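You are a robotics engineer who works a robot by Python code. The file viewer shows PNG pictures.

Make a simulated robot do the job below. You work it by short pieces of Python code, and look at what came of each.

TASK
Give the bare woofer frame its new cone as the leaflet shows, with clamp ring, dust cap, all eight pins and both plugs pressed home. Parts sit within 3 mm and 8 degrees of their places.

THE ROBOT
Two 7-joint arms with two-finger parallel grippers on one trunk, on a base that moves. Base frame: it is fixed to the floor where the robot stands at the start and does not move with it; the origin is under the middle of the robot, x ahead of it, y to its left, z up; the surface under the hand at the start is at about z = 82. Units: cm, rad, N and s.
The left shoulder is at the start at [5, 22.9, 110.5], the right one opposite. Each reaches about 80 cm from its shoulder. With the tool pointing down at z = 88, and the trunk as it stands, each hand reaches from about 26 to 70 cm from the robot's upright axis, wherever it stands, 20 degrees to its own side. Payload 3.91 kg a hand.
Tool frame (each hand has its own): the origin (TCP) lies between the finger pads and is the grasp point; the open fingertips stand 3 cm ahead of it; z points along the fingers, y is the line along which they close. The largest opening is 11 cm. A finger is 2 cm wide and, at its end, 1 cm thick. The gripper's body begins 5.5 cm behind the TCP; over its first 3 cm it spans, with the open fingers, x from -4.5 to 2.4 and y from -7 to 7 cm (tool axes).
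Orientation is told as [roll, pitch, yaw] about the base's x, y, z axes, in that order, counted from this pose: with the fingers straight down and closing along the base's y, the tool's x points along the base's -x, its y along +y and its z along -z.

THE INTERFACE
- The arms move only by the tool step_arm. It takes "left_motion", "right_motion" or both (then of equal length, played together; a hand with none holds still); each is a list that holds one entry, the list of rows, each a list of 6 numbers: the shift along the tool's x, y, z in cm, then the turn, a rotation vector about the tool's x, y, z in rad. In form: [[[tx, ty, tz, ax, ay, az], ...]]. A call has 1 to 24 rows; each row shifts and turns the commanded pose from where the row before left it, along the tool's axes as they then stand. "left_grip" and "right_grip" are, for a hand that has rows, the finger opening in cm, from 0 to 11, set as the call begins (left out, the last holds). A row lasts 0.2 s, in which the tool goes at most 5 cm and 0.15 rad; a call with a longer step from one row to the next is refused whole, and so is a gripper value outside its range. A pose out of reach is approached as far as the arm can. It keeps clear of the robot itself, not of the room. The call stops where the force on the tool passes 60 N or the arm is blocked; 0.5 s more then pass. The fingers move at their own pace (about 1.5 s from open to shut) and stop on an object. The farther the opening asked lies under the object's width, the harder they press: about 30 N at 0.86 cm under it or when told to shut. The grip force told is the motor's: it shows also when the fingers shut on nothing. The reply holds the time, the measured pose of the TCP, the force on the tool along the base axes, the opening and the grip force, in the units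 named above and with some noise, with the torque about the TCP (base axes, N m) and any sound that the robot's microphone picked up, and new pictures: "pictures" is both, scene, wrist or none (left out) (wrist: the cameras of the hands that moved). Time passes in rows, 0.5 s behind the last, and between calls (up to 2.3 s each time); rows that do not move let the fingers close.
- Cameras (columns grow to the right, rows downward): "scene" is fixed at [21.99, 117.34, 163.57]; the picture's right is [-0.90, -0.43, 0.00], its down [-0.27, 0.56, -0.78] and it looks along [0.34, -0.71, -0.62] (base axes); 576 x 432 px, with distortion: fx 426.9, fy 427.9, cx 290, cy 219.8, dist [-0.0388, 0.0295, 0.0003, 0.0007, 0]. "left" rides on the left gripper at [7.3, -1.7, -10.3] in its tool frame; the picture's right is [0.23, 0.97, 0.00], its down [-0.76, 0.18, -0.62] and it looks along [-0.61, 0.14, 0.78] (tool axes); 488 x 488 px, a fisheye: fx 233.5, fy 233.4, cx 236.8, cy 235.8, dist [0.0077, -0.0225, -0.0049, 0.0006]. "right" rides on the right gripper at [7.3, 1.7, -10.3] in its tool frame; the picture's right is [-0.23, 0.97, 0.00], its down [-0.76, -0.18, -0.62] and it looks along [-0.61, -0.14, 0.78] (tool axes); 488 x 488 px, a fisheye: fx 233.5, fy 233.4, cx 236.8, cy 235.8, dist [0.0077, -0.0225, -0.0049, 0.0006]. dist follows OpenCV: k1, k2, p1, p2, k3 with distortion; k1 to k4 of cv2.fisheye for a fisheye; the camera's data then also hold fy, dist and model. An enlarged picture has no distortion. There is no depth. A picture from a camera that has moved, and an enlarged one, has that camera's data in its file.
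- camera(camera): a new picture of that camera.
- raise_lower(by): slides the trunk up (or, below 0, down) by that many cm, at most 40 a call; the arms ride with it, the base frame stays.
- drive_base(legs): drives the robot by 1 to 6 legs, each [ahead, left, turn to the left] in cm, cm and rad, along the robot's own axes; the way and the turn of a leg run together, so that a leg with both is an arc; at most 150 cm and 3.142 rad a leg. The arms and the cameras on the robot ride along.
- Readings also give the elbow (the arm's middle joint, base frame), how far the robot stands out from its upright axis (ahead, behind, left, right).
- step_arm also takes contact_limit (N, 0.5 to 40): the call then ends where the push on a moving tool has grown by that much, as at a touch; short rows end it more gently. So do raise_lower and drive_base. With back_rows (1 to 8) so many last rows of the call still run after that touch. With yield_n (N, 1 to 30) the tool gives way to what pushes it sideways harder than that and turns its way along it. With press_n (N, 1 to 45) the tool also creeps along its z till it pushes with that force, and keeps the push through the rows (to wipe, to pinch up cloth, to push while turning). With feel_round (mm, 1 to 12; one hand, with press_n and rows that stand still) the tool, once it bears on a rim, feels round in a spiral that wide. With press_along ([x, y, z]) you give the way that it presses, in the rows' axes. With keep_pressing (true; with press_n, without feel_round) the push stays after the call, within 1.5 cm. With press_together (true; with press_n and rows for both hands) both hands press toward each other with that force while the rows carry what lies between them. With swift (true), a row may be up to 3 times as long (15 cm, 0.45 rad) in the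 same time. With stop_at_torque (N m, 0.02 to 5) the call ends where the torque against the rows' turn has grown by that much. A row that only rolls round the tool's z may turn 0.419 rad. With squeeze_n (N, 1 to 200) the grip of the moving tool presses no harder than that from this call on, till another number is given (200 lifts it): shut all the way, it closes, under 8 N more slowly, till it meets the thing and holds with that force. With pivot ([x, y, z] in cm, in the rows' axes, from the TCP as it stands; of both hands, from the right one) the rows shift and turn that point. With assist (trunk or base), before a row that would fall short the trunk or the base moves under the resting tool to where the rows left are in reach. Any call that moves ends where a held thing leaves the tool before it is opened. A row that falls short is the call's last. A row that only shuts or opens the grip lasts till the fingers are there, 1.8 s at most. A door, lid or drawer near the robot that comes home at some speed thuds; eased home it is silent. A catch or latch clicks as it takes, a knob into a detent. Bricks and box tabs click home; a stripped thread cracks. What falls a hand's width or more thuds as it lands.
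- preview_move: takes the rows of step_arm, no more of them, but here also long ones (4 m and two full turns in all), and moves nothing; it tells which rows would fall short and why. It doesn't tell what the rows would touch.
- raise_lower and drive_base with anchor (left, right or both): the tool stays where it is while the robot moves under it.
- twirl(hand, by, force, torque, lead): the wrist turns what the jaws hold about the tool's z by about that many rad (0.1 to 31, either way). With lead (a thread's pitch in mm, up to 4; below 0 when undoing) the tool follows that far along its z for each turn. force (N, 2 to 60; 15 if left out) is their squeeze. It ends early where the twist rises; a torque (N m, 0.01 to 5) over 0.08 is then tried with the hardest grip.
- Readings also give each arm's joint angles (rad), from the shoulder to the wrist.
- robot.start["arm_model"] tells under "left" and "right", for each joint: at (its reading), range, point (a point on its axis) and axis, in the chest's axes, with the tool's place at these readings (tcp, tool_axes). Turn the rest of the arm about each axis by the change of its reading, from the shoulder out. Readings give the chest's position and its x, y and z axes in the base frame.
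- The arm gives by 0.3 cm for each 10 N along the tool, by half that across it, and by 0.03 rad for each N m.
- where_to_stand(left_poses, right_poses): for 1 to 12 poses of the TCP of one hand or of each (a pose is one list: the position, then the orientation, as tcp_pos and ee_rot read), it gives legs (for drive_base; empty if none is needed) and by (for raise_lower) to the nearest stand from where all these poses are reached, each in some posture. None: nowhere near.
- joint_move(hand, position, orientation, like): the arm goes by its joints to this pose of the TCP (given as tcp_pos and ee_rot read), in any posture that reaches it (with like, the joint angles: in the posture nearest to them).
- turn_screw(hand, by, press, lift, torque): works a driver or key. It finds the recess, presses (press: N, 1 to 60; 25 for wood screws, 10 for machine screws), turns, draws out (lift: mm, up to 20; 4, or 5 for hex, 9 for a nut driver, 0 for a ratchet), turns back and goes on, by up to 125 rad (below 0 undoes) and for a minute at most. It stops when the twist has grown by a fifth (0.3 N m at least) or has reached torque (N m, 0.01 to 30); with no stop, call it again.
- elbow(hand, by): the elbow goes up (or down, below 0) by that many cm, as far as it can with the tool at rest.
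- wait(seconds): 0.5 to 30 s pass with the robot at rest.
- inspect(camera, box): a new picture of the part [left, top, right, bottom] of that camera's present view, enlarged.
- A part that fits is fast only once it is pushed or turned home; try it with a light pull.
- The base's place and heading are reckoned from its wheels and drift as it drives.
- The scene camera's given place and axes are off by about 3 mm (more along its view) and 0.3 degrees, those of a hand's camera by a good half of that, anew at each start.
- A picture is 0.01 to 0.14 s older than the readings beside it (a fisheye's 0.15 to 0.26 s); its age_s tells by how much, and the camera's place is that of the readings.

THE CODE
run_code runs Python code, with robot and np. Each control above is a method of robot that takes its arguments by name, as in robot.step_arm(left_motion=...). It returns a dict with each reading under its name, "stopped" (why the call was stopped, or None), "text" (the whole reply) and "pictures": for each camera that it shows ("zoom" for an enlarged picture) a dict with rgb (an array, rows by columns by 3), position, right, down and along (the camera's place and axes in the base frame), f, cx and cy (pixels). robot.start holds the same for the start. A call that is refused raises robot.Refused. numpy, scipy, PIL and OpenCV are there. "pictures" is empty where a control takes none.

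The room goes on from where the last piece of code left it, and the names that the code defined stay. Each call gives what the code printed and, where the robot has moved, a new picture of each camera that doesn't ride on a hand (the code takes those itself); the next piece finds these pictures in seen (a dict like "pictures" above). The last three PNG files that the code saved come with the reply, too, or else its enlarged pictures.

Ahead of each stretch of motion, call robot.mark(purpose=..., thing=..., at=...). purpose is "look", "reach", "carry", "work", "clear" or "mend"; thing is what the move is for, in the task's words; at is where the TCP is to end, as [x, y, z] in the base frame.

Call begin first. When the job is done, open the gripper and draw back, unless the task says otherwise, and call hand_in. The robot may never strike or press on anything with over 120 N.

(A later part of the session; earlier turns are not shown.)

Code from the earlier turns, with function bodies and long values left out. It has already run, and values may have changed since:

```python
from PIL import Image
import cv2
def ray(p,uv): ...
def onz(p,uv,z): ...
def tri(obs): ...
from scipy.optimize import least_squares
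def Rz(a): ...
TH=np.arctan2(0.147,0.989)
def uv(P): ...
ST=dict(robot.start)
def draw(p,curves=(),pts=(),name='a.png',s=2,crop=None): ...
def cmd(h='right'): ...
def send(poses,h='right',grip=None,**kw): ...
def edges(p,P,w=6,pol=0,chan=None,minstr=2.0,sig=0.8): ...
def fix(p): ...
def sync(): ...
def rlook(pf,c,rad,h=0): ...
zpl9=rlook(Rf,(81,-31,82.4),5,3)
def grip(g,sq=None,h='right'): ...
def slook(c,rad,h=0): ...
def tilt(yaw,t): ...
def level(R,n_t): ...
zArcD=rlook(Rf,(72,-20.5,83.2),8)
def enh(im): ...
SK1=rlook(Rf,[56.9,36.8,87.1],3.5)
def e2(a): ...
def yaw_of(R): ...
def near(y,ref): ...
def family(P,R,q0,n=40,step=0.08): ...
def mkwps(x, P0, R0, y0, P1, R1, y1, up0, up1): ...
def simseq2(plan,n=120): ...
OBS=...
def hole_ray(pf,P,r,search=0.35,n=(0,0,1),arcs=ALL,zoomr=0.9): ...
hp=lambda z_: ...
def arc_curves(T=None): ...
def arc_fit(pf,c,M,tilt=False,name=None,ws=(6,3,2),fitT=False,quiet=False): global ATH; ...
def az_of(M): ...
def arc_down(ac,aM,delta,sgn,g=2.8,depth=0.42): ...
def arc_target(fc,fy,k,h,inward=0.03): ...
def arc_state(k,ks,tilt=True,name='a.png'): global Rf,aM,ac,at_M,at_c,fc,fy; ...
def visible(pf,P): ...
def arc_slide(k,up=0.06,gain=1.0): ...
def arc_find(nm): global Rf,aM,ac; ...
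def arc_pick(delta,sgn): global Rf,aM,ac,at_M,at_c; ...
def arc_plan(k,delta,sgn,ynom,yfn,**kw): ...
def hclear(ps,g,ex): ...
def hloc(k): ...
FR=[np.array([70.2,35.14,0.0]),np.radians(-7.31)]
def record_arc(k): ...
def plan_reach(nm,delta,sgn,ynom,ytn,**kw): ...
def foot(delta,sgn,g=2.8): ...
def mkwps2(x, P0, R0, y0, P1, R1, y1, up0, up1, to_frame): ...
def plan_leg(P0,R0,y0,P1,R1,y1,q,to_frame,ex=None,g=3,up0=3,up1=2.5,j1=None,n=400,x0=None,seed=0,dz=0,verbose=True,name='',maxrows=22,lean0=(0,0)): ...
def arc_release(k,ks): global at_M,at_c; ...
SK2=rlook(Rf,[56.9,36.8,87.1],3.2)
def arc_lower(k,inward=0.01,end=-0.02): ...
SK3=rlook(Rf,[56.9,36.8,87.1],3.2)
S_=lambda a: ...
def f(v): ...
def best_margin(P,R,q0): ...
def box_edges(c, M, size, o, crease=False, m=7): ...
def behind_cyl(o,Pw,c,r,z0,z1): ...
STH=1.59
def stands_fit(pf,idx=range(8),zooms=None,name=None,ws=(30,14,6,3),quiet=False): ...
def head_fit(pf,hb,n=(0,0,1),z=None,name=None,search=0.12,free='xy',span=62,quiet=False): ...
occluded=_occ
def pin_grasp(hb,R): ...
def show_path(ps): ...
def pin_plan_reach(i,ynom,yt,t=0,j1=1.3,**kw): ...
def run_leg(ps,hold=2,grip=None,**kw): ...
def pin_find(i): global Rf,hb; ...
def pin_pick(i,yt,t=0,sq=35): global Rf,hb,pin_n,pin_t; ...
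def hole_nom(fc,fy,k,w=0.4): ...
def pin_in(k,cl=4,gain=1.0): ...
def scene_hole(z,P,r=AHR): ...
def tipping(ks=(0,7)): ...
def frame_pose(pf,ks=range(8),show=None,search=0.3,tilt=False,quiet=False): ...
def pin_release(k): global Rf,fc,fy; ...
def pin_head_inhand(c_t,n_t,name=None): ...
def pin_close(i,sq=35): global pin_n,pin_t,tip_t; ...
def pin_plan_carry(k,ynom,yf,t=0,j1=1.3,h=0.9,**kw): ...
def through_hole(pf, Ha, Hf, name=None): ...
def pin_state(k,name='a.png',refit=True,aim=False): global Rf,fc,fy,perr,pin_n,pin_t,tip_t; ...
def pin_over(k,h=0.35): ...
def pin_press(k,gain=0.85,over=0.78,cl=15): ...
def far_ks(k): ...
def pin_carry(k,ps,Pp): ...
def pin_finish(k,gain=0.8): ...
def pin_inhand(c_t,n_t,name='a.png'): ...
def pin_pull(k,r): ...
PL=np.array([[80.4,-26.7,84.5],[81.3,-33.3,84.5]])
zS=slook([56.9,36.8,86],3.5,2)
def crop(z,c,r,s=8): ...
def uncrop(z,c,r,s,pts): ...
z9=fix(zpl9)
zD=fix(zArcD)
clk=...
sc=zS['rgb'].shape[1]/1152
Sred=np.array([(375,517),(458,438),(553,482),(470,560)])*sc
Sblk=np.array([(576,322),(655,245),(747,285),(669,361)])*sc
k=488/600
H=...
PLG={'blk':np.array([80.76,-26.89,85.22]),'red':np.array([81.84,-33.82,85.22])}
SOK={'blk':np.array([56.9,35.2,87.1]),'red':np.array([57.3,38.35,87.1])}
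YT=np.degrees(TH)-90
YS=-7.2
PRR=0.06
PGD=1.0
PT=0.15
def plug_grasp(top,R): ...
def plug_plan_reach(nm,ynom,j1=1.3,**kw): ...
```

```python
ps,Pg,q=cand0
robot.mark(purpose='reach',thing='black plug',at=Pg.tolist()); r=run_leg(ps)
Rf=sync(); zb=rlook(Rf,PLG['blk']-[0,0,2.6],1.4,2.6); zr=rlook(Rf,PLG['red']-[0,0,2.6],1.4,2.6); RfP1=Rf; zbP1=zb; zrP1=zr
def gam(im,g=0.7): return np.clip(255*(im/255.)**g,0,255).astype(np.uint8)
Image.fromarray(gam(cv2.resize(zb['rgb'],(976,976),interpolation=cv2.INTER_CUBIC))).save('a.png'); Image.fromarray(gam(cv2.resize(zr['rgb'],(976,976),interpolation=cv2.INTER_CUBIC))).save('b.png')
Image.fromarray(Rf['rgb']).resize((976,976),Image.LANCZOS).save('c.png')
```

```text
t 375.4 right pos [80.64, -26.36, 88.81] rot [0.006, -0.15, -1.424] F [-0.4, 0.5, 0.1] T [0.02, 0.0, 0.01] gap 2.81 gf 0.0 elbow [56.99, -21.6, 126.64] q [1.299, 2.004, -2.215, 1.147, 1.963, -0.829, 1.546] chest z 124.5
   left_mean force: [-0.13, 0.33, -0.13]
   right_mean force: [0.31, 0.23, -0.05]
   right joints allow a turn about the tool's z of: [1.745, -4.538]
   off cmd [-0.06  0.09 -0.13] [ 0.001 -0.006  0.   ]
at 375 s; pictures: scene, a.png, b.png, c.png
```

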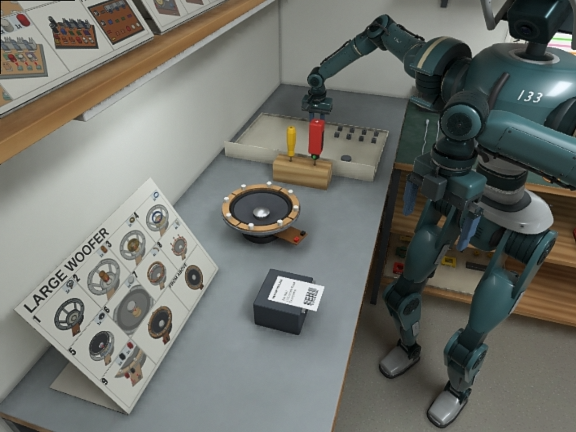

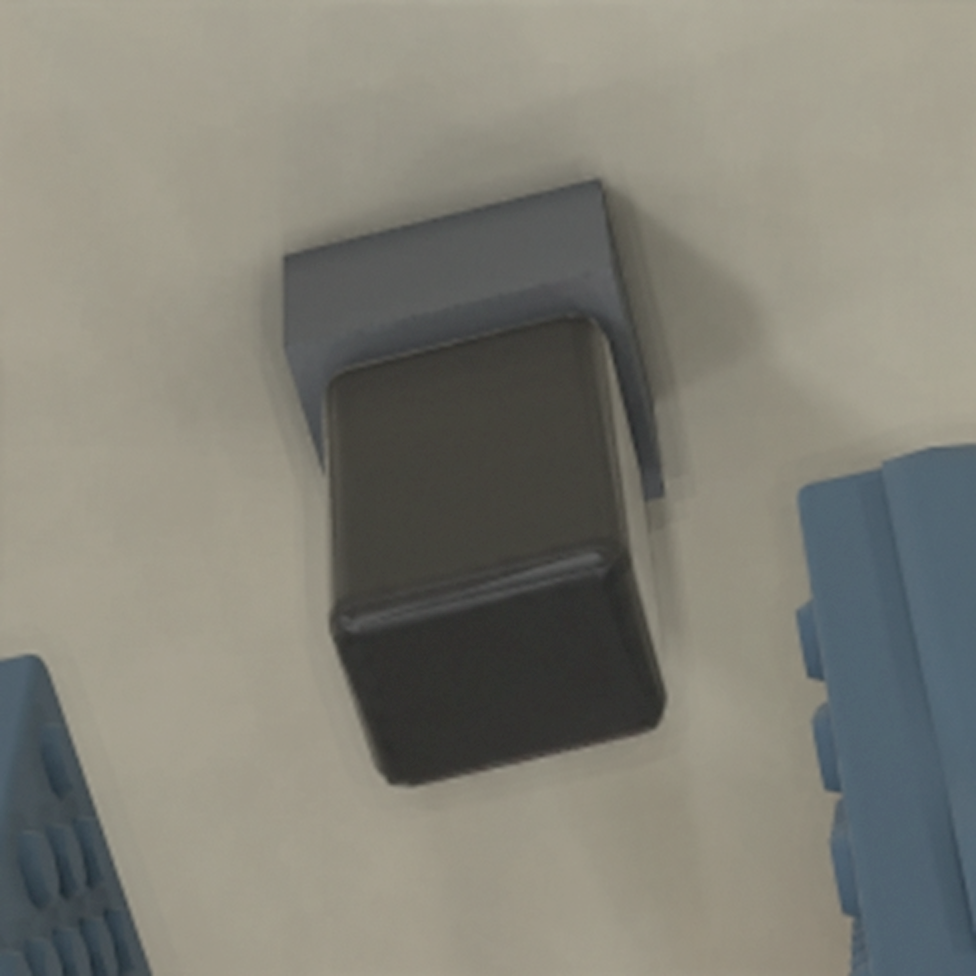

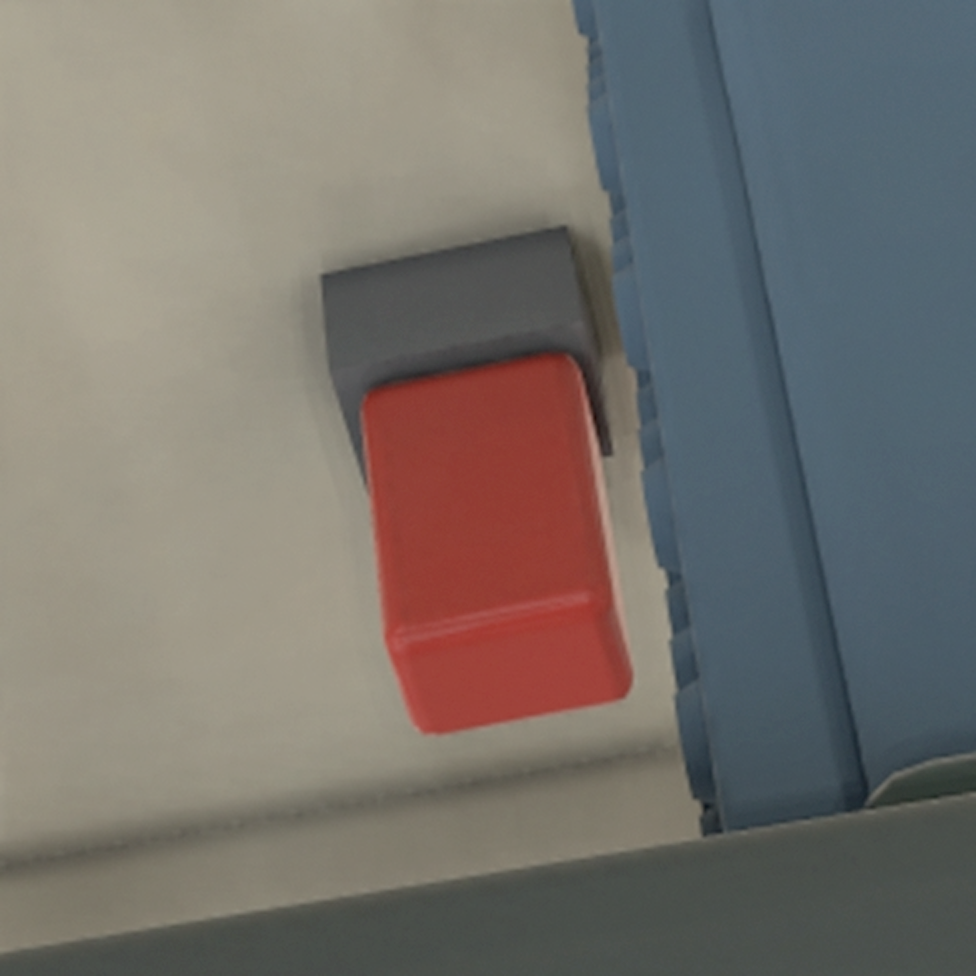

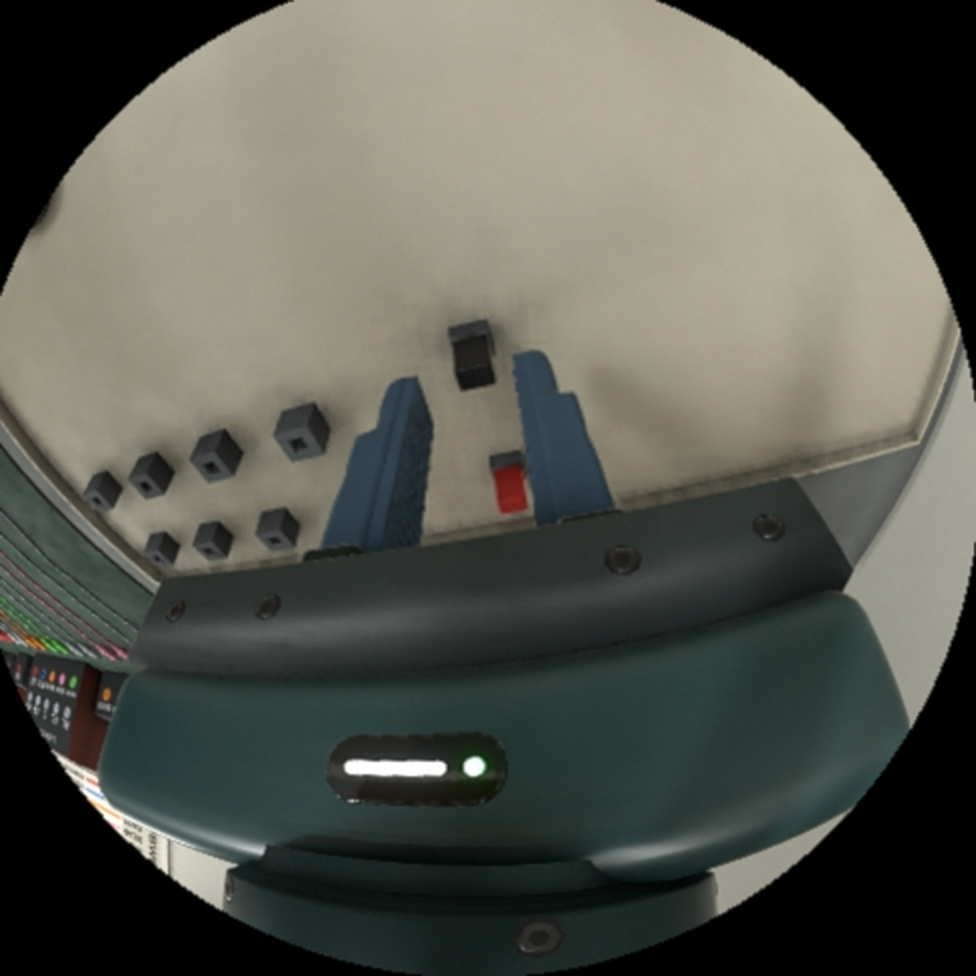

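```python
def rb_edges(c,M,size,rr,o,m=9,span=0.75,crease=False):
    # silhouette edges of a rounded box: (key, inner points, direction, outward normal), all in the box's axes
    h=np.array(size)/2-rr; ol=M.T@(o-c); out=[]
    for ax in range(3):
        a,b=[i for i in range(3) if i!=ax]
        for sa in (-1,1):
            for sb in (-1,1):
                va,vb=sa*ol[a]-h[a],sb*ol[b]-h[b]
                if (va>0)!=(vb>0) or (crease and va>0 and vb>0):
                    s=np.zeros((m,3)); s[:,a]=sa; s[:,b]=sb; s[:,ax]=np.linspace(-span,span,m); t=np.eye(3)[ax]
                    p=s*h; n=np.cross(t,p.mean(0)-ol); n/=np.linalg.norm(n); n*=np.sign(n@p.mean(0))
                    key=''.join(('+' if sg>0 else '-')+'xyz'[i] for i,sg in ((a,sa),(b,sb))); out.append((key,s,t,n))
    return out
def rb_collect(z,c,M,size,rr,w,keys=None,skip=(),occ=None,minstr=3,chan=None,crease=False,m=9,span=0.75,pol=None):
    o=z['position']; out=[]
    for key,s,t,n in rb_edges(c,M,size,rr,o,crease=crease,m=m,span=span):
        if (keys is not None and key not in keys) or key in skip: continue
        Pw=c+(s*(np.array(size)/2-rr)+rr*n)@M.T
        e,ok=edges(z,Pw,w,chan=chan,minstr=minstr)
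        if occ is not None: ok&=~occ(Pw)
        if ok.any(): out.append((key,e[ok],ray(z,e[ok]),s[ok],t,n))
    return out
def rb_res(o,data,c,M,size,rr):
    out=[]
    for key,e,D,s,t,n in data:
        N=np.cross(D,M@t); N/=np.linalg.norm(N,axis=1)[:,None]; N*=np.sign(N@(M@n))[:,None]
        out.append(((c+(s*(np.array(size)/2-rr))@M.T-o)*N).sum(1)+rr)
    return np.concatenate(out) if out else np.zeros(0)
def rb_curves(z,c,M,size,rr,crease=False):
    return np.vstack([c+(s*(np.array(size)/2-rr)+rr*n)@M.T for key,s,t,n in rb_edges(c,M,size,rr,z['position'],m=15,span=1,crease=crease)])
def box_hides(o,c,M,size,pad=0.03):
    def f(Pw):
        q=(Pw-c)@M; ol=M.T@(o-c); d=ol-q; h=np.array(size)/2+pad
        with np.errstate(divide='ignore',invalid='ignore'): t1,t2=(-h-q)/d,(h-q)/d
        lo,hi=np.minimum(t1,t2).max(1),np.maximum(t1,t2).min(1); return (hi>np.maximum(lo,0))
    return f
HBp=stands_fit(Rf,idx=[3,7,2,6],name='c.png'); zfl=HBp[:,2].mean()-STH; print('floor',zfl)
# unknowns: stand xy (2x2), yaw, stand size (3), plug offset xy (2x2), plug size (3)
v=np.r_[PLG['blk'][:2],PLG['red'][:2],0,1.2,1.5,0.7,0,0,0,0,0.9,1.2,1.9]
def unp(v,i):
    M=Rz(TH+np.pi/2+v[4]); ss=v[5:8]; cs=np.r_[v[2*i:2*i+2],zfl+ss[2]/2]; psz=v[12:15]
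    cp=cs+M@np.r_[v[8+2*i:10+2*i],0]+[0,0,ss[2]/2+psz[2]/2]; return M,cs,ss,cp,psz
for w in (25,14,7,4,3):
    data=[]
    for i,z in enumerate((zb,zr)):
        M,cs,ss,cp,psz=unp(v,i); hid=box_hides(z['position'],cp,M,psz)
        ds=rb_collect(z,cs,M,ss,0,w,occ=hid); dp=rb_collect(z,cp,M,psz,PRR,w,keys=('-x+z','+y+z','-y+z','+x-z','+x+y','+x-y') if w<10 else ('-x+z','+y+z'))
        data.append((z,ds,dp))
    def f(v):
        out=[0.02*(v[8:12]),0.05*(v[5:8]-[1.2,1.5,0.7]),0.05*(v[12:15]-[0.9,1.2,1.9])]
        if w>10: out=[10*x for x in out]
        for i,(z,ds,dp) in enumerate(data):
            M,cs,ss,cp,psz=unp(v,i); out+=[rb_res(z['position'],ds,cs,M,ss,0),rb_res(z['position'],dp,cp,M,psz,PRR)]
        return np.concatenate(out)
    o=least_squares(f,v,loss='cauchy',f_scale=0.0015*w+0.004); v=o.x
print(v.round(3),np.median(abs(o.fun)))
ims=[]
for i,(z,ds,dp) in enumerate(data):
    M,cs,ss,cp,psz=unp(v,i); print([d[0] for d in ds],[d[0] for d in dp],'top',(cp+[0,0,psz[2]/2]).round(3))
    draw(z,[rb_curves(z,cs,M,ss,0,True),rb_curves(z,cp,M,psz,PRR)],np.vstack([d[1] for d in ds+dp]),name='ab'[i]+'.png')
```

```text
stands [3] shift [ 0.1   -0.11  -0.076] yaw 0.43 res 0.0013 n=42
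floor 82.52362165624768
[ 80.691 -26.33   81.781 -33.234   0.011   0.045   1.497   0.811  -0.595   0.017  -0.616   0.009   0.932   1.202   1.925] 0.002748857881800293
['-y-z', '+y+z', '+x-z', '-x-y', '+x+y'] ['+y+z', '-x+z', '+x-z', '+x+y'] top [ 80.768 -26.921  85.26 ]
['-y-z', '+y+z', '+x-z', '-x-y', '+x+y'] ['+y+z', '-x+z', '+x-z', '+x+y'] top [ 81.87  -33.844  85.26 ]
at 375 s; pictures: c.png, a.png, b.png
```

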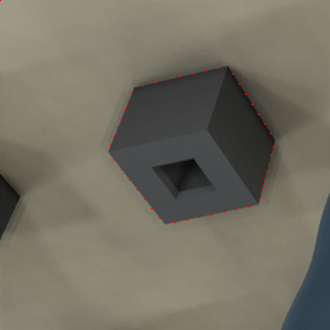

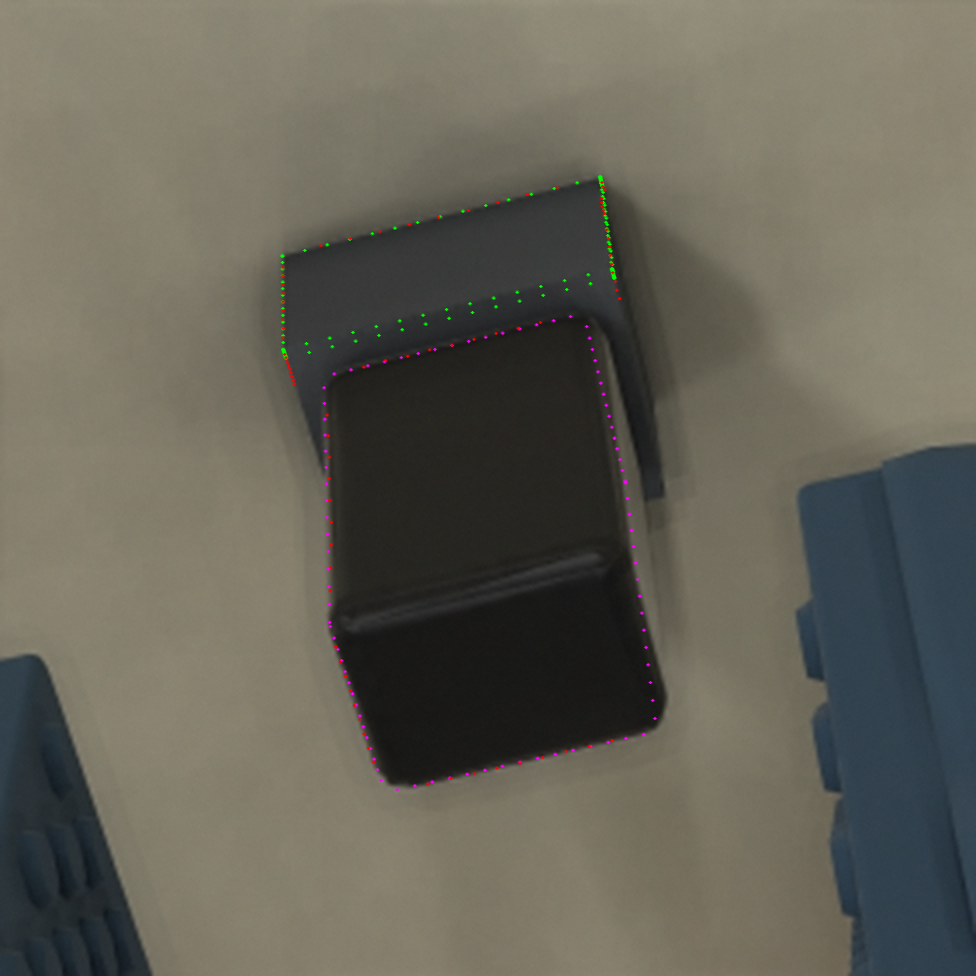

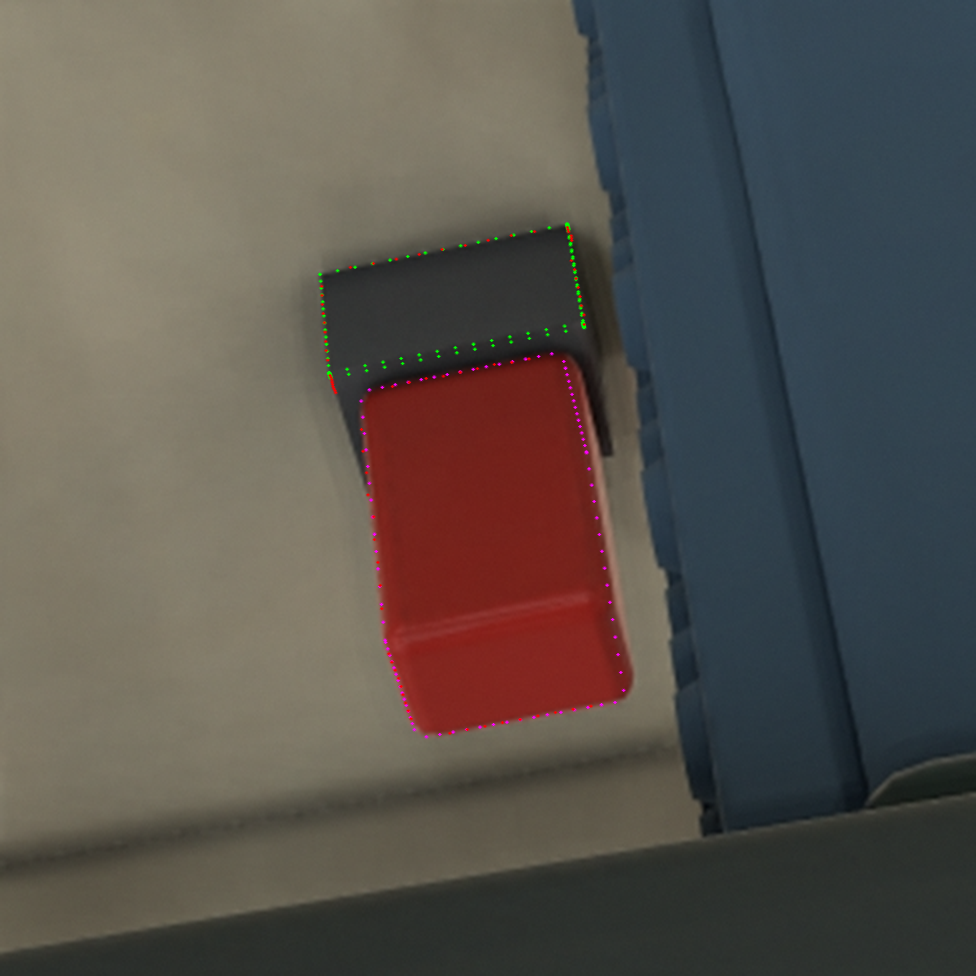

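```python
v=np.r_[80.77,-26.92,81.87,-33.84,0.011,1.2,1.5,0.8,0,0,0,0,0.93,1.24,1.92,0.08]
corner=[(np.array([664,497])+0.5)/2-0.5,(np.array([612,455])+0.5)/2-0.5]
rside=[[(612,352),(625,420),(641,520),(652,610),(664,690)],[(586,380),(601,460),(614,550),(625,620),(632,670)]]
for w in (6,4,3):
    data=[]
    for i,z in enumerate((zb,zr)):
        M,cs,ss,cp,psz=unp(v,i); hid=box_hides(z['position'],cp,M,psz,0.06)
        ds=rb_collect(z,cs,M,ss,0,w,occ=hid); dp=rb_collect(z,cp,M,psz,v[15],w,keys=('-x+z','+y+z','+x-z','+x+y'))
        dp+=rb_collect(z,cp,M,psz,v[15],2.5,keys=('-x-y','-y-z'),minstr=0.8,chan=(1,-0.5,-0.5) if i else (1/3,1/3,1/3)) if i else []
        data.append((z,ds,dp))
    def f(v):
        out=[0.2*(v[8:12]),0.05*(v[5:8]-[1.2,1.5,0.8]),0.02*(v[12:16]-[0.9,1.2,1.9,0.08])]
        for i,(z,ds,dp) in enumerate(data):
            M,cs,ss,cp,psz=unp(v,i); out+=[rb_res(z['position'],ds,cs,M,ss,0),rb_res(z['position'],dp,cp,M,psz,v[15])]
            out.append(2*np.cross(cs+M@(ss/2*[-1,-1,1])-z['position'],ray(z,corner[i][None])[0]))
        return np.concatenate(out)
    o=least_squares(f,v,loss='cauchy',f_scale=0.0015*w+0.004); v=o.x
print(v.round(3),np.median(abs(o.fun)))
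for i,(z,ds,dp) in enumerate(data):
    M,cs,ss,cp,psz=unp(v,i); print([d[0] for d in ds],[d[0] for d in dp],'top',(cp+[0,0,psz[2]/2]).round(3))
    draw(z,[rb_curves(z,cs,M,ss,0,False),rb_curves(z,cp,M,psz,v[15])],np.vstack([d[1] for d in ds+dp]),name='ab'[i]+'.png')
```

```text
[ 80.78  -26.909  81.865 -33.816   0.018   1.217   1.48    0.784   0.026   0.011   0.045  -0.008   1.09    1.26    2.099   0.364] 0.0023086115423891496
['-y-z', '+x-z', '-x-y', '+x+y'] ['+y+z', '-x+z', '+x-z', '+x+y'] top [ 80.765 -26.885  85.407]
['-y-z', '+y+z', '+x-z', '-x-y', '+x+y'] ['+y+z', '-x+z', '+x-z', '+x+y', '-y-z', '-x-y'] top [ 81.866 -33.771  85.407]
at 375 s; pictures: a.png, b.png
```

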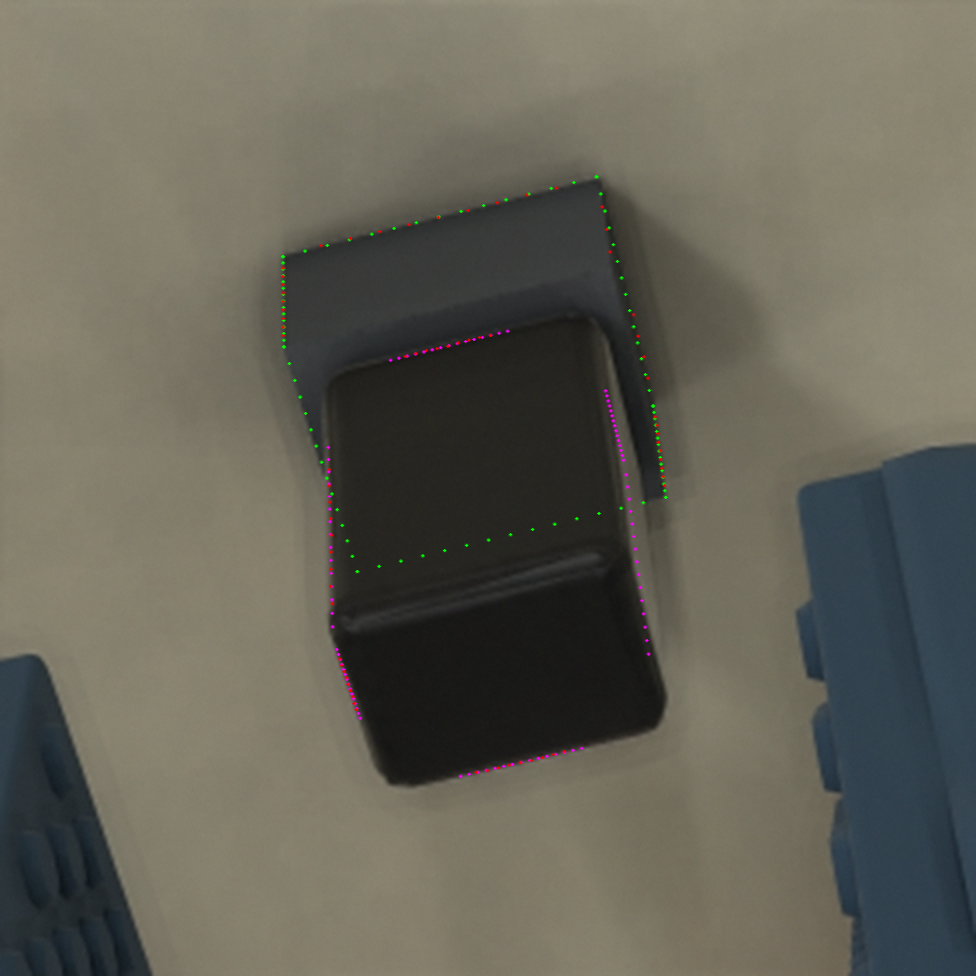

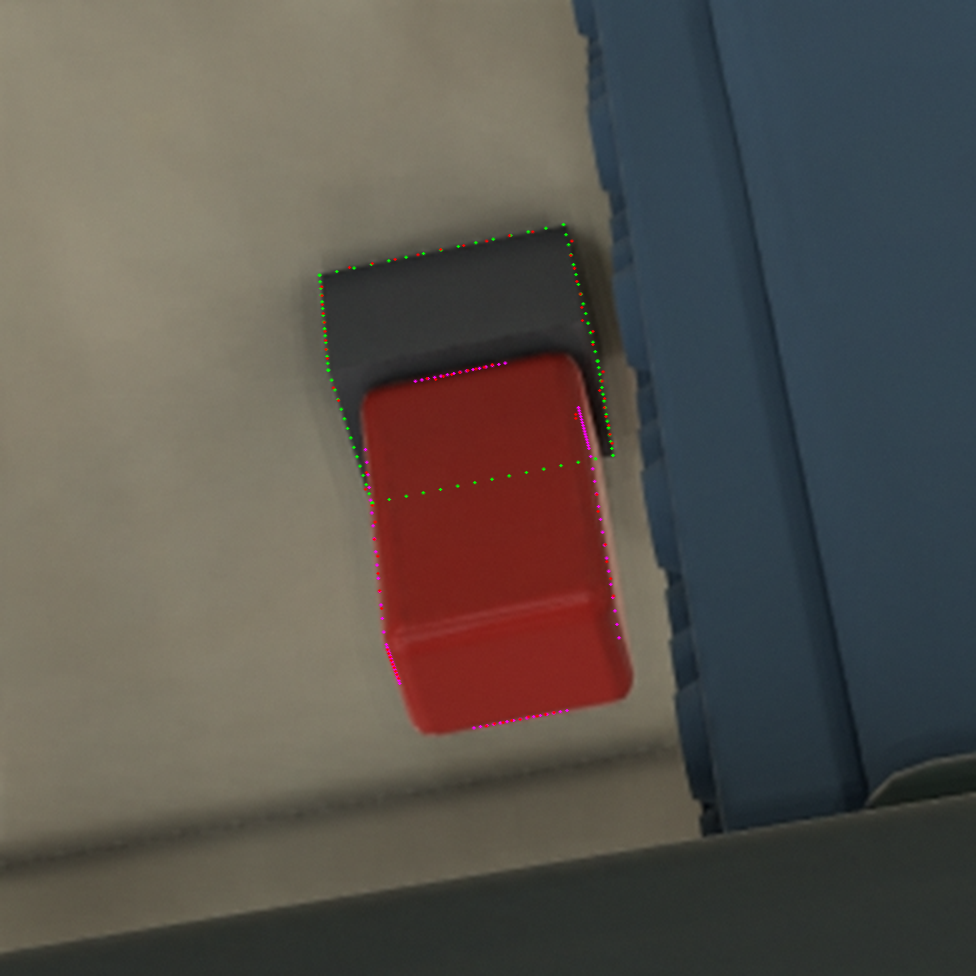

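```python
PRR=0.1
v=np.r_[80.77,-26.92,81.87,-33.84,0.011,1.2,1.5,0.8,0,0,0,0,0.97,1.28,1.95]
for w in (6,4,3):
    data=[]
    for i,z in enumerate((zb,zr)):
        M,cs,ss,cp,psz=unp(v,i); hid=box_hides(z['position'],cp,M,psz,0.06)
        ds=rb_collect(z,cs,M,ss,0,w,occ=hid); dp=rb_collect(z,cp,M,psz,PRR,w,keys=('-x+z','+y+z','+x-z','+x+y'))
        e=(np.array([[(648,560),(657,630),(664,690)],[(618,560),(625,620),(632,670)]][i],float)+0.5)/2-0.5
        k_=[x for x in rb_edges(cp,M,psz,PRR,z['position'],m=3) if x[0]=='-x-y'][0]; dp.append((k_[0],e,ray(z,e),k_[1],k_[2],k_[3]))
        data.append((z,ds,dp))
    def f(v):
        out=[0.3*(v[8:12]),0.05*(v[5:8]-[1.2,1.5,0.8]),0.02*(v[12:15]-[1,1.3,1.9])]
        for i,(z,ds,dp) in enumerate(data):
            M,cs,ss,cp,psz=unp(v,i); out+=[rb_res(z['position'],ds,cs,M,ss,0),rb_res(z['position'],dp,cp,M,psz,PRR)]
            out.append(2*np.cross(cs+M@(ss/2*[-1,-1,1])-z['position'],ray(z,corner[i][None])[0]))
        return np.concatenate(out)
    o=least_squares(f,v,loss='cauchy',f_scale=0.0015*w+0.006); v=o.x
print(v.round(3),np.median(abs(o.fun)))
for i,(z,ds,dp) in enumerate(data):
    M,cs,ss,cp,psz=unp(v,i); print('top',(cp+[0,0,psz[2]/2]).round(3))
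    draw(z,[rb_curves(z,cs,M,ss,0,False),rb_curves(z,cp,M,psz,PRR)],np.vstack([d[1] for d in ds+dp]),name='ab'[i]+'.png')
```

```text
[ 80.78  -26.904  81.864 -33.809   0.015   1.205   1.483   0.797  -0.015  -0.014  -0.036  -0.031   0.948   1.269   1.953] 0.0031742701023645264
top [ 80.796 -26.917  85.274]
top [ 81.901 -33.84   85.274]
at 375 s; pictures: a.png, b.png
```

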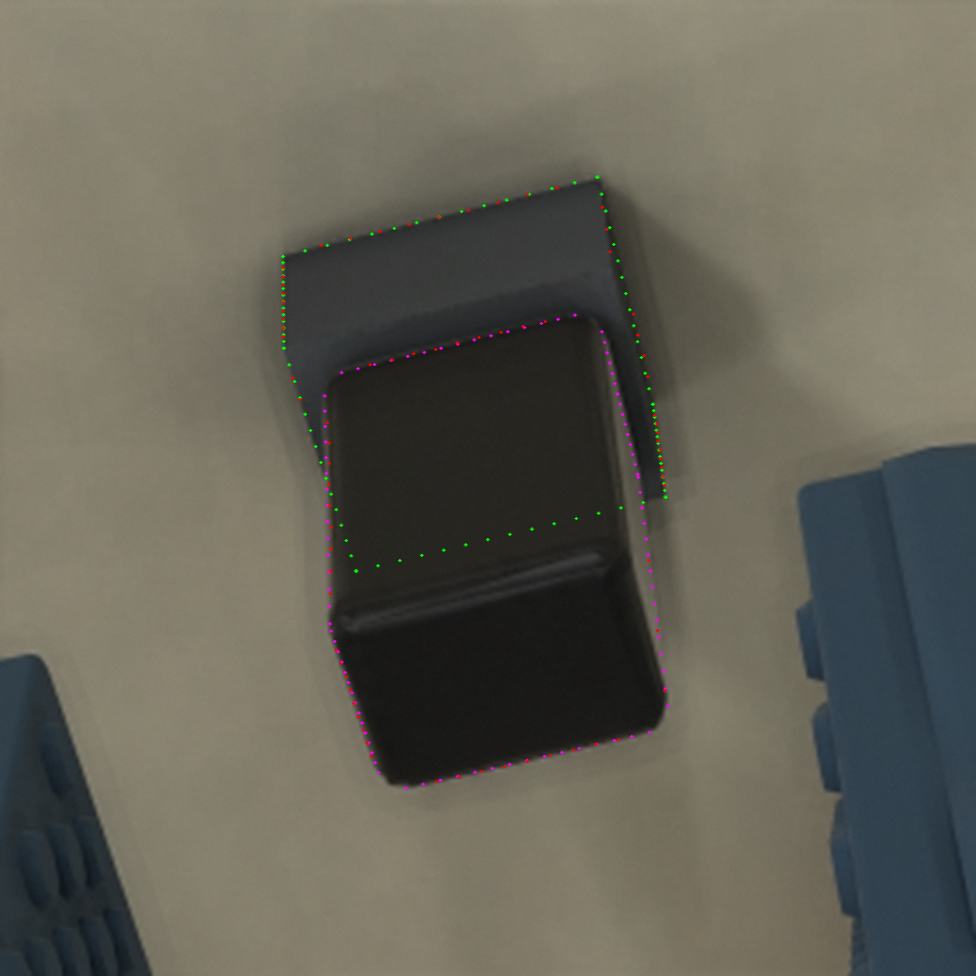

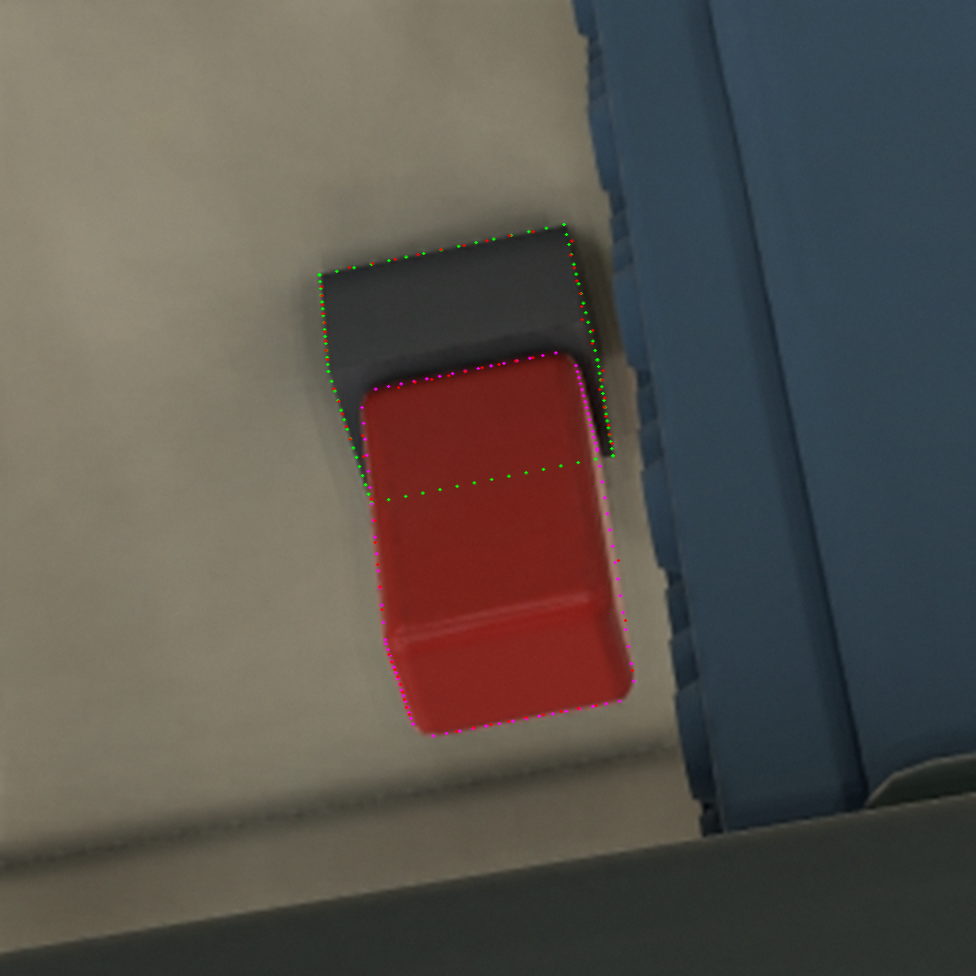

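```python
PSZ=np.array([0.96,1.28,1.96]); SSZ=np.array([1.205,1.485,0.8]); PGD=1.1
PLG['blk']=np.array([80.79,-26.91,85.28]); PLG['red']=np.array([81.89,-33.83,85.28]); PYAW={'blk':0.013,'red':0.013}
def plug_find(nm,name='a.png',ws=(16,8,4,3),held=False):
    global Rf
    Rf=sync(); gap=ST['right_finger_gap']; top=PLG[nm].copy(); z=rlook(Rf,top-[0,0,2.7],1.4,2.7); o_=z['position']
    v=np.r_[top,PYAW[nm],0,0]
    def un_(v):
        M=Rz(TH+np.pi/2+v[3]); cp=v[:3]-[0,0,PSZ[2]/2]; return M,cp-[0,0,PSZ[2]/2+SSZ[2]/2]+M@np.r_[v[4:6],0],cp
    for w in ws:
        M,cs,cp=un_(v); hid=box_hides(o_,cp,M,PSZ,0.06); fo=lambda P:occluded(Rf,P,gap)
        ds=rb_collect(z,cs,M,SSZ,0,w,occ=lambda P:hid(P)|fo(P)); dp=rb_collect(z,cp,M,PSZ,PRR,w,keys=('-x+z','+y+z','+x+y')+(('+x-z',) if w<10 else ()),occ=fo if held else None)
        def f(v):
            M,cs,cp=un_(v); return np.r_[rb_res(o_,ds,cs,M,SSZ,0),rb_res(o_,dp,cp,M,PSZ,PRR),0.1*(v[2]-85.28),(2 if w>10 else 0.2)*v[4:6],0.3*(v[3]-0.013)]
        o=least_squares(f,v,loss='cauchy',f_scale=0.0015*w+0.006); v=o.x
    M,cs,cp=un_(v); draw(z,[rb_curves(z,cs,M,SSZ,0),rb_curves(z,cp,M,PSZ,PRR)],np.vstack([d[1] for d in ds+dp]),name=name)
    P,R=cmd(); print('plug top',v[:3].round(3),'yaw %.3f'%v[3],'stand off',v[4:].round(3),'res %.4f'%np.median(abs(o.fun)),'in tool',(R.T@(v[:3]-P)).round(3))
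    PLG[nm]=v[:3]; PYAW[nm]=v[3]; return v[:3]
def plug_down(nm):
    top=PLG[nm]; Rg=tilt(np.radians(YT)+PYAW[nm],PT); Pg=plug_grasp(top,Rg); P,R=cmd(); h=P[2]-Pg[2]
    robot.mark(purpose='reach',thing={'blk':'black','red':'red'}[nm]+' plug',at=Pg.tolist())
    r=send([(Pg+[0,0,h*f_],Rg) for f_ in (0.7,0.35,0.1,0,0,0)],contact_limit=3)
    t1=plug_find(nm); P,R=cmd(); e=R.T@(t1-P)-Rg.T@(top-Pg); print('error',e.round(3))
    return not(r['stopped'] or abs(e[1])>0.14 or abs(e[0])>0.3 or abs(e[2])>0.25)
plug_find('blk')
if plug_down('blk'):
    r=grip(0,35); plug_find('blk',name='b.png',ws=(8,4,3),held=True)
```

```text
plug top [ 80.802 -26.931  85.254] yaw 0.022 stand off [0.016 0.021] res 0.0031 in tool [0.16  0.152 3.55 ]
t 376.8 right pos [80.65, -26.36, 87.08] rot [-0.004, -0.147, -1.405] F [-0.5, -0.2, -0.9] T [0.01, 0.02, -0.01] gap 2.81 gf 0.0 elbow [57.36, -21.4, 125.45] q [1.367, 1.963, -2.316, 1.096, 2.005, -0.81, 1.501] chest z 124.5
   left_mean force: [0.06, -0.23, -0.04]
   right_mean force: [0.11, -0.12, -0.21]
   right joints allow a turn about the tool's z of: [1.745, -4.538]
   off cmd [-0.08  0.14  0.01] [ 0.002  0.004 -0.004]
plug top [ 80.839 -26.89   85.303] yaw 0.024 stand off [0.021 0.024] res 0.0043 in tool [-0.138  0.118  1.893]
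error [0.027 0.118 0.031]
t 377.6 right pos [80.66, -26.36, 87.09] rot [-0.004, -0.147, -1.405] F [-0.1, 0.0, 0.0] T [0.01, -0.03, 0.0] gap 1.18 gf 30.0 elbow [57.36, -21.4, 125.45] q [1.367, 1.963, -2.316, 1.096, 2.005, -0.81, 1.501] chest z 124.5
   left_mean force: [0.14, -0.1, 0.17]
   right_mean force: [0.01, -0.07, 0.16]
   right joints allow a turn about the tool's z of: [1.745, -4.538]
   off cmd [-0.    0.14 -0.07] [ 0.     0.    -0.001]
plug top [ 80.787 -26.948  85.268] yaw 0.011 stand off [ 0.027 -0.   ] res 0.0012 in tool [-0.176  0.045  1.945]
at 378 s; pictures: scene, a.png, b.png
```

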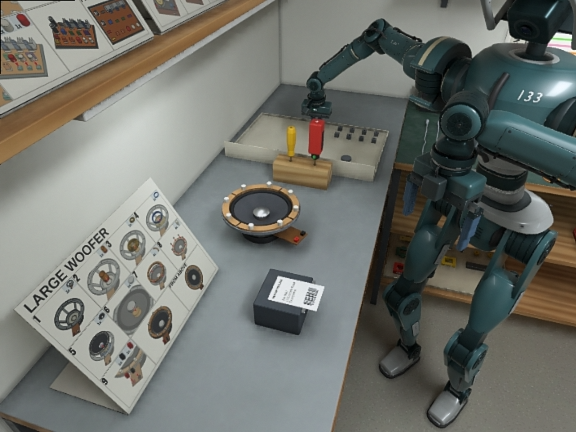

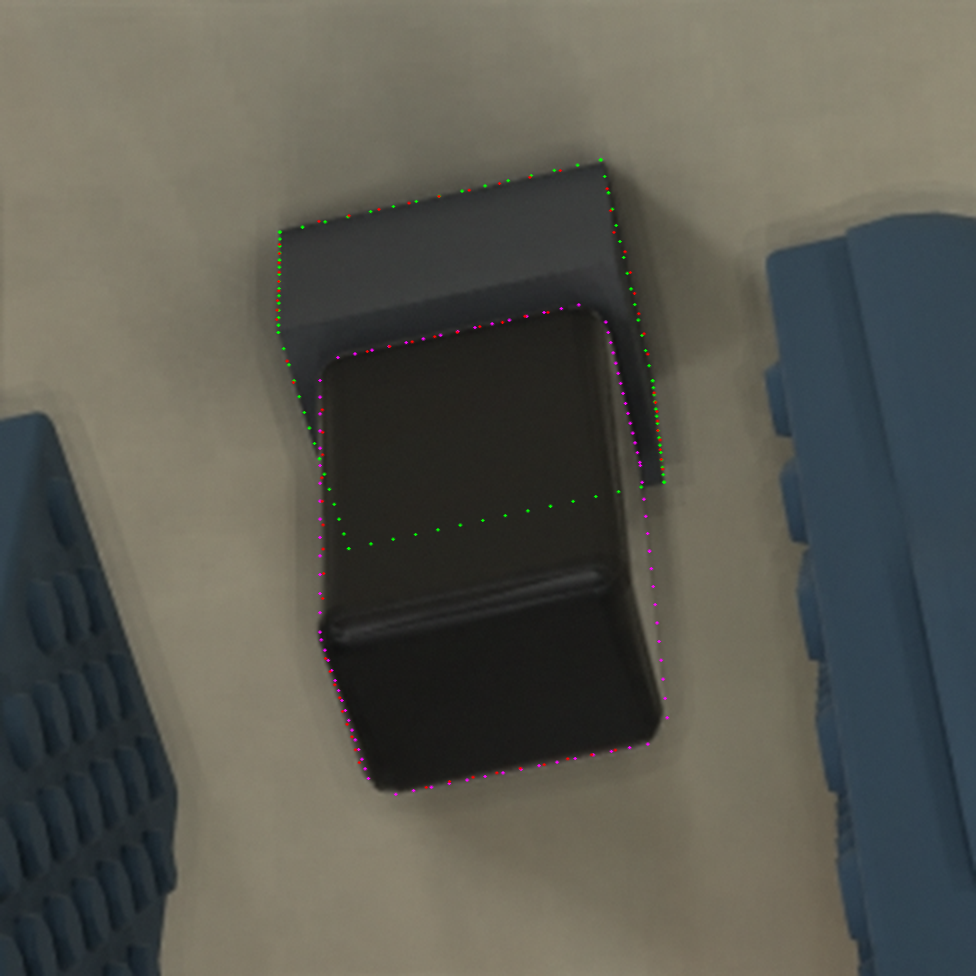

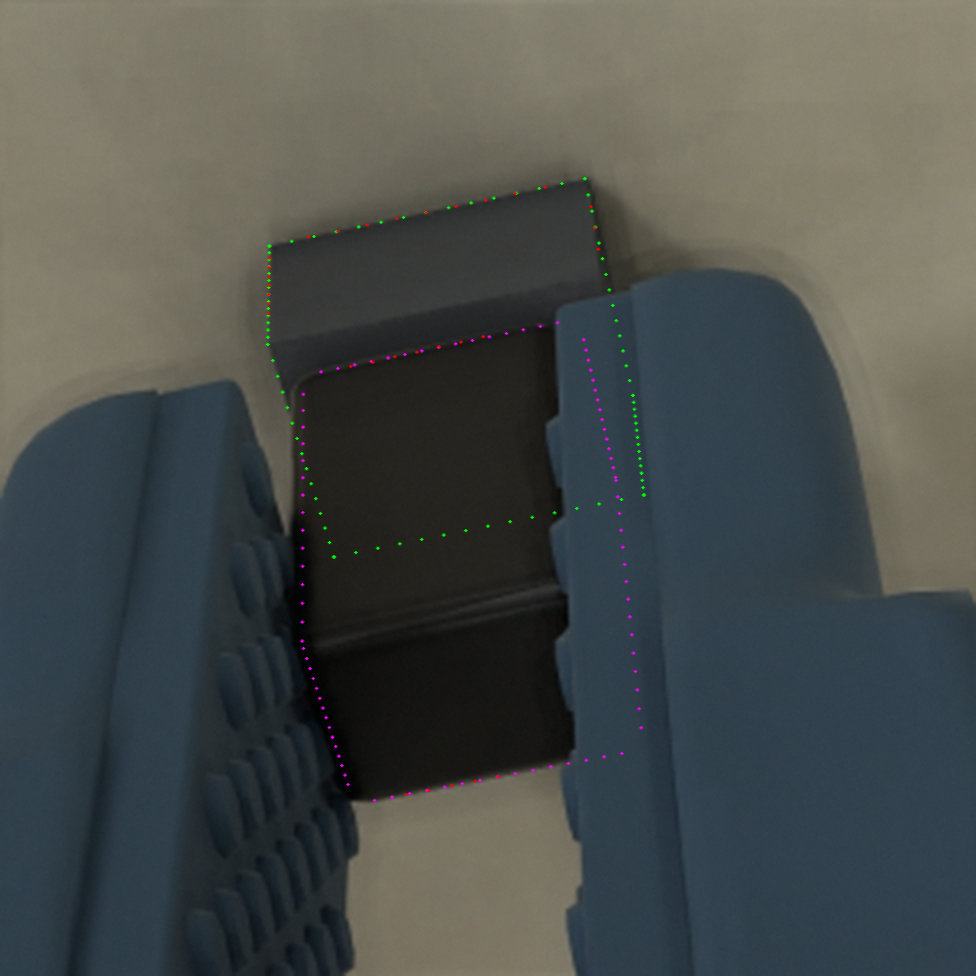

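```python
BL=0.7
P,R=cmd(); pg_top=np.array([-0.17,0.0,1.92]); pg_n=R.T@[0,0,1.]; pg_n[1]=0; pg_n/=np.linalg.norm(pg_n); print(pg_n)
def pg_tip(): return pg_top-(PSZ[2]+BL)*pg_n
OBS[8]=(OBS[8][0],1.0,83.4); OBS[9]=(PLG['red'][:2].copy(),1.0,85.3)
def plug_plan_carry(nm,x0,j1=1.35,h=1.0,seed=0,n=450,**kw):
    P,R=cmd(); y=near(yaw_of(R),np.radians(YT)); Rp=level(tilt(np.radians(YS),PT),pg_n); Pp=SOK[nm]+[0,0,h]-Rp@pg_tip()
    ps,q,x=plan_leg(P,R,y,Pp,Rp,np.radians(YS),np.array(ST['right_joint angles']),True,ex=np.array([pg_tip()]),g=1.3,up0=2.8,up1=2.2,n=n,j1=j1,x0=np.array(x0,float),seed=seed,maxrows=22,**kw); show_path(ps); return ps,Pp,x
YS=-7.0
cA=plug_plan_carry('blk',[68,-26,96,58,-8,99,57,14,98,0.25,0.5,0.75,0,0])
cB=plug_plan_carry('blk',[80,-24,97,83,-5,102,70,16,101,0.25,0.5,0.75,0,0])
```

```text
[-0.147  0.    -0.989]
 cost 20.0 22 rows arm 5.2 hand 2.7 wall 2.0 err 0.04 dq 0.20 mar 0.03 s6 0.84 L 84 q [ 1.25  0.9  -1.57  1.81  1.19 -1.45  2.19] lean [0.05 0.19] yawf [0.35 0.82 0.97]
76 -38 88.4 | 76 -38 91.2 | 75 -36 95.1 | 74 -33 98.4 | 73 -30 101.1 | 71 -27 102.7 | 68 -24 103.6 | 65 -21 104.2 | 62 -18 104.7 | 60 -15 104.9 | 60 -11 104.8 | 60 -6 104.4 | 61 -2 103.7 | 61 2 102.9 | 62 7 101.9 | 62 11 100.9 | 62 15 99.8 | 62 20 98.8 | 61 24 97.4 | 61 27 95.2 | 61 27 93.1 | 61 27 92.6
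 cost 15.8 22 rows arm 5.6 hand 2.8 wall 2.2 err 0.01 dq 0.14 mar 0.33 s6 0.84 L 83 q [ 1.27  0.9  -1.6   1.81  1.2  -1.44  2.19] lean [0.03 0.17] yawf [0.51 0.64 0.64]
76 -38 88.4 | 76 -38 90.5 | 77 -36 91.7 | 80 -32 92.5 | 82 -28 93.0 | 84 -24 93.5 | 85 -20 94.4 | 85 -16 95.9 | 85 -11 97.5 | 84 -7 98.5 | 82 -3 99.0 | 80 1 99.5 | 78 5 99.9 | 75 9 100.2 | 72 12 100.4 | 70 16 100.5 | 67 19 100.5 | 64 23 99.2 | 62 26 97.1 | 61 27 95.1 | 61 27 93.1 | 61 27 92.6
at 378 s; pictures: none, as the robot has not moved
```

```python
def rim_clear(ps,g=1.3):
    loc=np.array([[sx,sy*(g/2+t),z] for sx in (-1.05,1.05) for sy in (-1,1) for t in (0,1.1) for z in (3,2,1,0,-1,-2)]+[pg_tip()]+[pg_top-PSZ[2]*pg_n+[a,b,0] for a in (-.5,.5) for b in (-.65,.65)])
    out=[]
    for P,R in ps:
        p=P+loc@R.T; r=np.linalg.norm(p[:,:2]-FR[0][:2],axis=1)
        d=np.hypot(np.maximum(r-11.35,0),np.maximum(np.maximum(p[:,2]-91.8,90.2-p[:,2]),0)).min()
        for k in range(8):
            H=hole_nom(np.r_[FR[0][:2],0],FR[1],k); d=min(d,np.hypot(np.maximum(np.linalg.norm(p[:,:2]-H[:2],axis=1)-0.7,0),np.maximum(np.maximum(p[:,2]-93,91.8-p[:,2]),0)).min())
        out.append(d)
    return np.array(out)
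ps,Pp,_=cB
sm=[((a[0]+2*b[0]+c[0])/4,b[1]) for a,b,c in zip(ps[:-2],ps[1:-1],ps[2:])]
cl=rim_clear(ps[-8:]); cs_=rim_clear(sm[-7:]); print(cl.round(2),cs_.round(2))
if min(cl.min(),cs_.min())>0.7:
    robot.mark(purpose='carry',thing='black plug',at=(Pp-[0,0,1.7]).tolist()); r=run_leg(ps)
    Rf=sync(); P,R=cmd(); zh=rlook(Rf,SOK['blk']-[0,0,0.8],1.3,4.6); zs=slook(SOK['blk']-[0,0,0.8],1.3,3.8)
    Image.fromarray(gam(cv2.resize(zh['rgb'],(976,976),interpolation=cv2.INTER_CUBIC))).save('a.png'); Image.fromarray(gam(cv2.resize(zs['rgb'],None,fx=2,fy=2,interpolation=cv2.INTER_CUBIC))).save('b.png')
    Image.fromarray(Rf['rgb']).resize((976,976),Image.LANCZOS).save('c.png')
```

```text
[4.2  3.12 3.66 1.7  1.23 0.88 0.79 0.88] [4.18 3.09 3.44 1.47 0.97 0.68 0.79]
at 378 s; pictures: none, as the robot has not moved
```

```python
def bow(ps,amts=(0.2,0.5,0.8,0.7,0.25)):
    ps=list(ps); out=np.r_[e2(np.radians(172.8)),0]
    for a,j in zip(amts,range(-len(amts)-1,-1)): ps[j]=(ps[j][0]+a*out,ps[j][1])
    return ps
ps=bow(cB[0]); sm=[((a[0]+2*b[0]+c[0])/4,b[1]) for a,b,c in zip(ps[:-2],ps[1:-1],ps[2:])]
cl=rim_clear(ps[-8:]); cs_=rim_clear(sm[-7:]); print(cl.round(2),cs_.round(2), np.linalg.norm(np.diff([p[0] for p in ps],axis=0),axis=1).max())
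def plug_views(nm):
    global Rf,zh,zs
    Rf=sync(); zh=rlook(Rf,SOK[nm]-[0,0,0.8],1.3,4.6); zs=slook(SOK[nm]-[0,0,0.8],1.3,3.8)
    Image.fromarray(gam(cv2.resize(zh['rgb'],(976,976),interpolation=cv2.INTER_CUBIC))).save('a.png'); Image.fromarray(gam(cv2.resize(zs['rgb'],None,fx=2,fy=2,interpolation=cv2.INTER_CUBIC))).save('b.png')
if min(cl.min(),cs_.min())>0.8:
    robot.mark(purpose='carry',thing='black plug',at=(Pp-[0,0,1.7]).tolist()); r=run_leg(ps); plug_views('blk')
    Image.fromarray(Rf['rgb']).resize((976,976),Image.LANCZOS).save('c.png')
```

```text
[4.2  3.12 3.74 1.7  1.88 1.53 1.04 0.88] [4.18 3.07 3.54 1.47 1.48 1.19 1.09] 4.662720254599608
t 382.5 right pos [56.16, 35.33, 92.86] rot [0.003, -0.148, -0.123] F [0.1, 0.5, -0.1] T [-0.01, 0.03, 0.0] gap 1.18 gf 29.8 elbow [65.59, 8.84, 118.5] q [1.293, 0.902, -1.625, 1.819, 1.211, -1.436, 2.203] chest z 124.5
   left_mean force: [0.35, -0.19, -0.01]
   right_mean force: [-0.19, 0.23, -0.31]
   right joints allow a turn about the tool's z of: [0.873, -5.236]
   off cmd [-0.29  0.08  0.23] [ 0.003 -0.001 -0.   ]
at 383 s; pictures: scene, a.png, b.png, c.png
```

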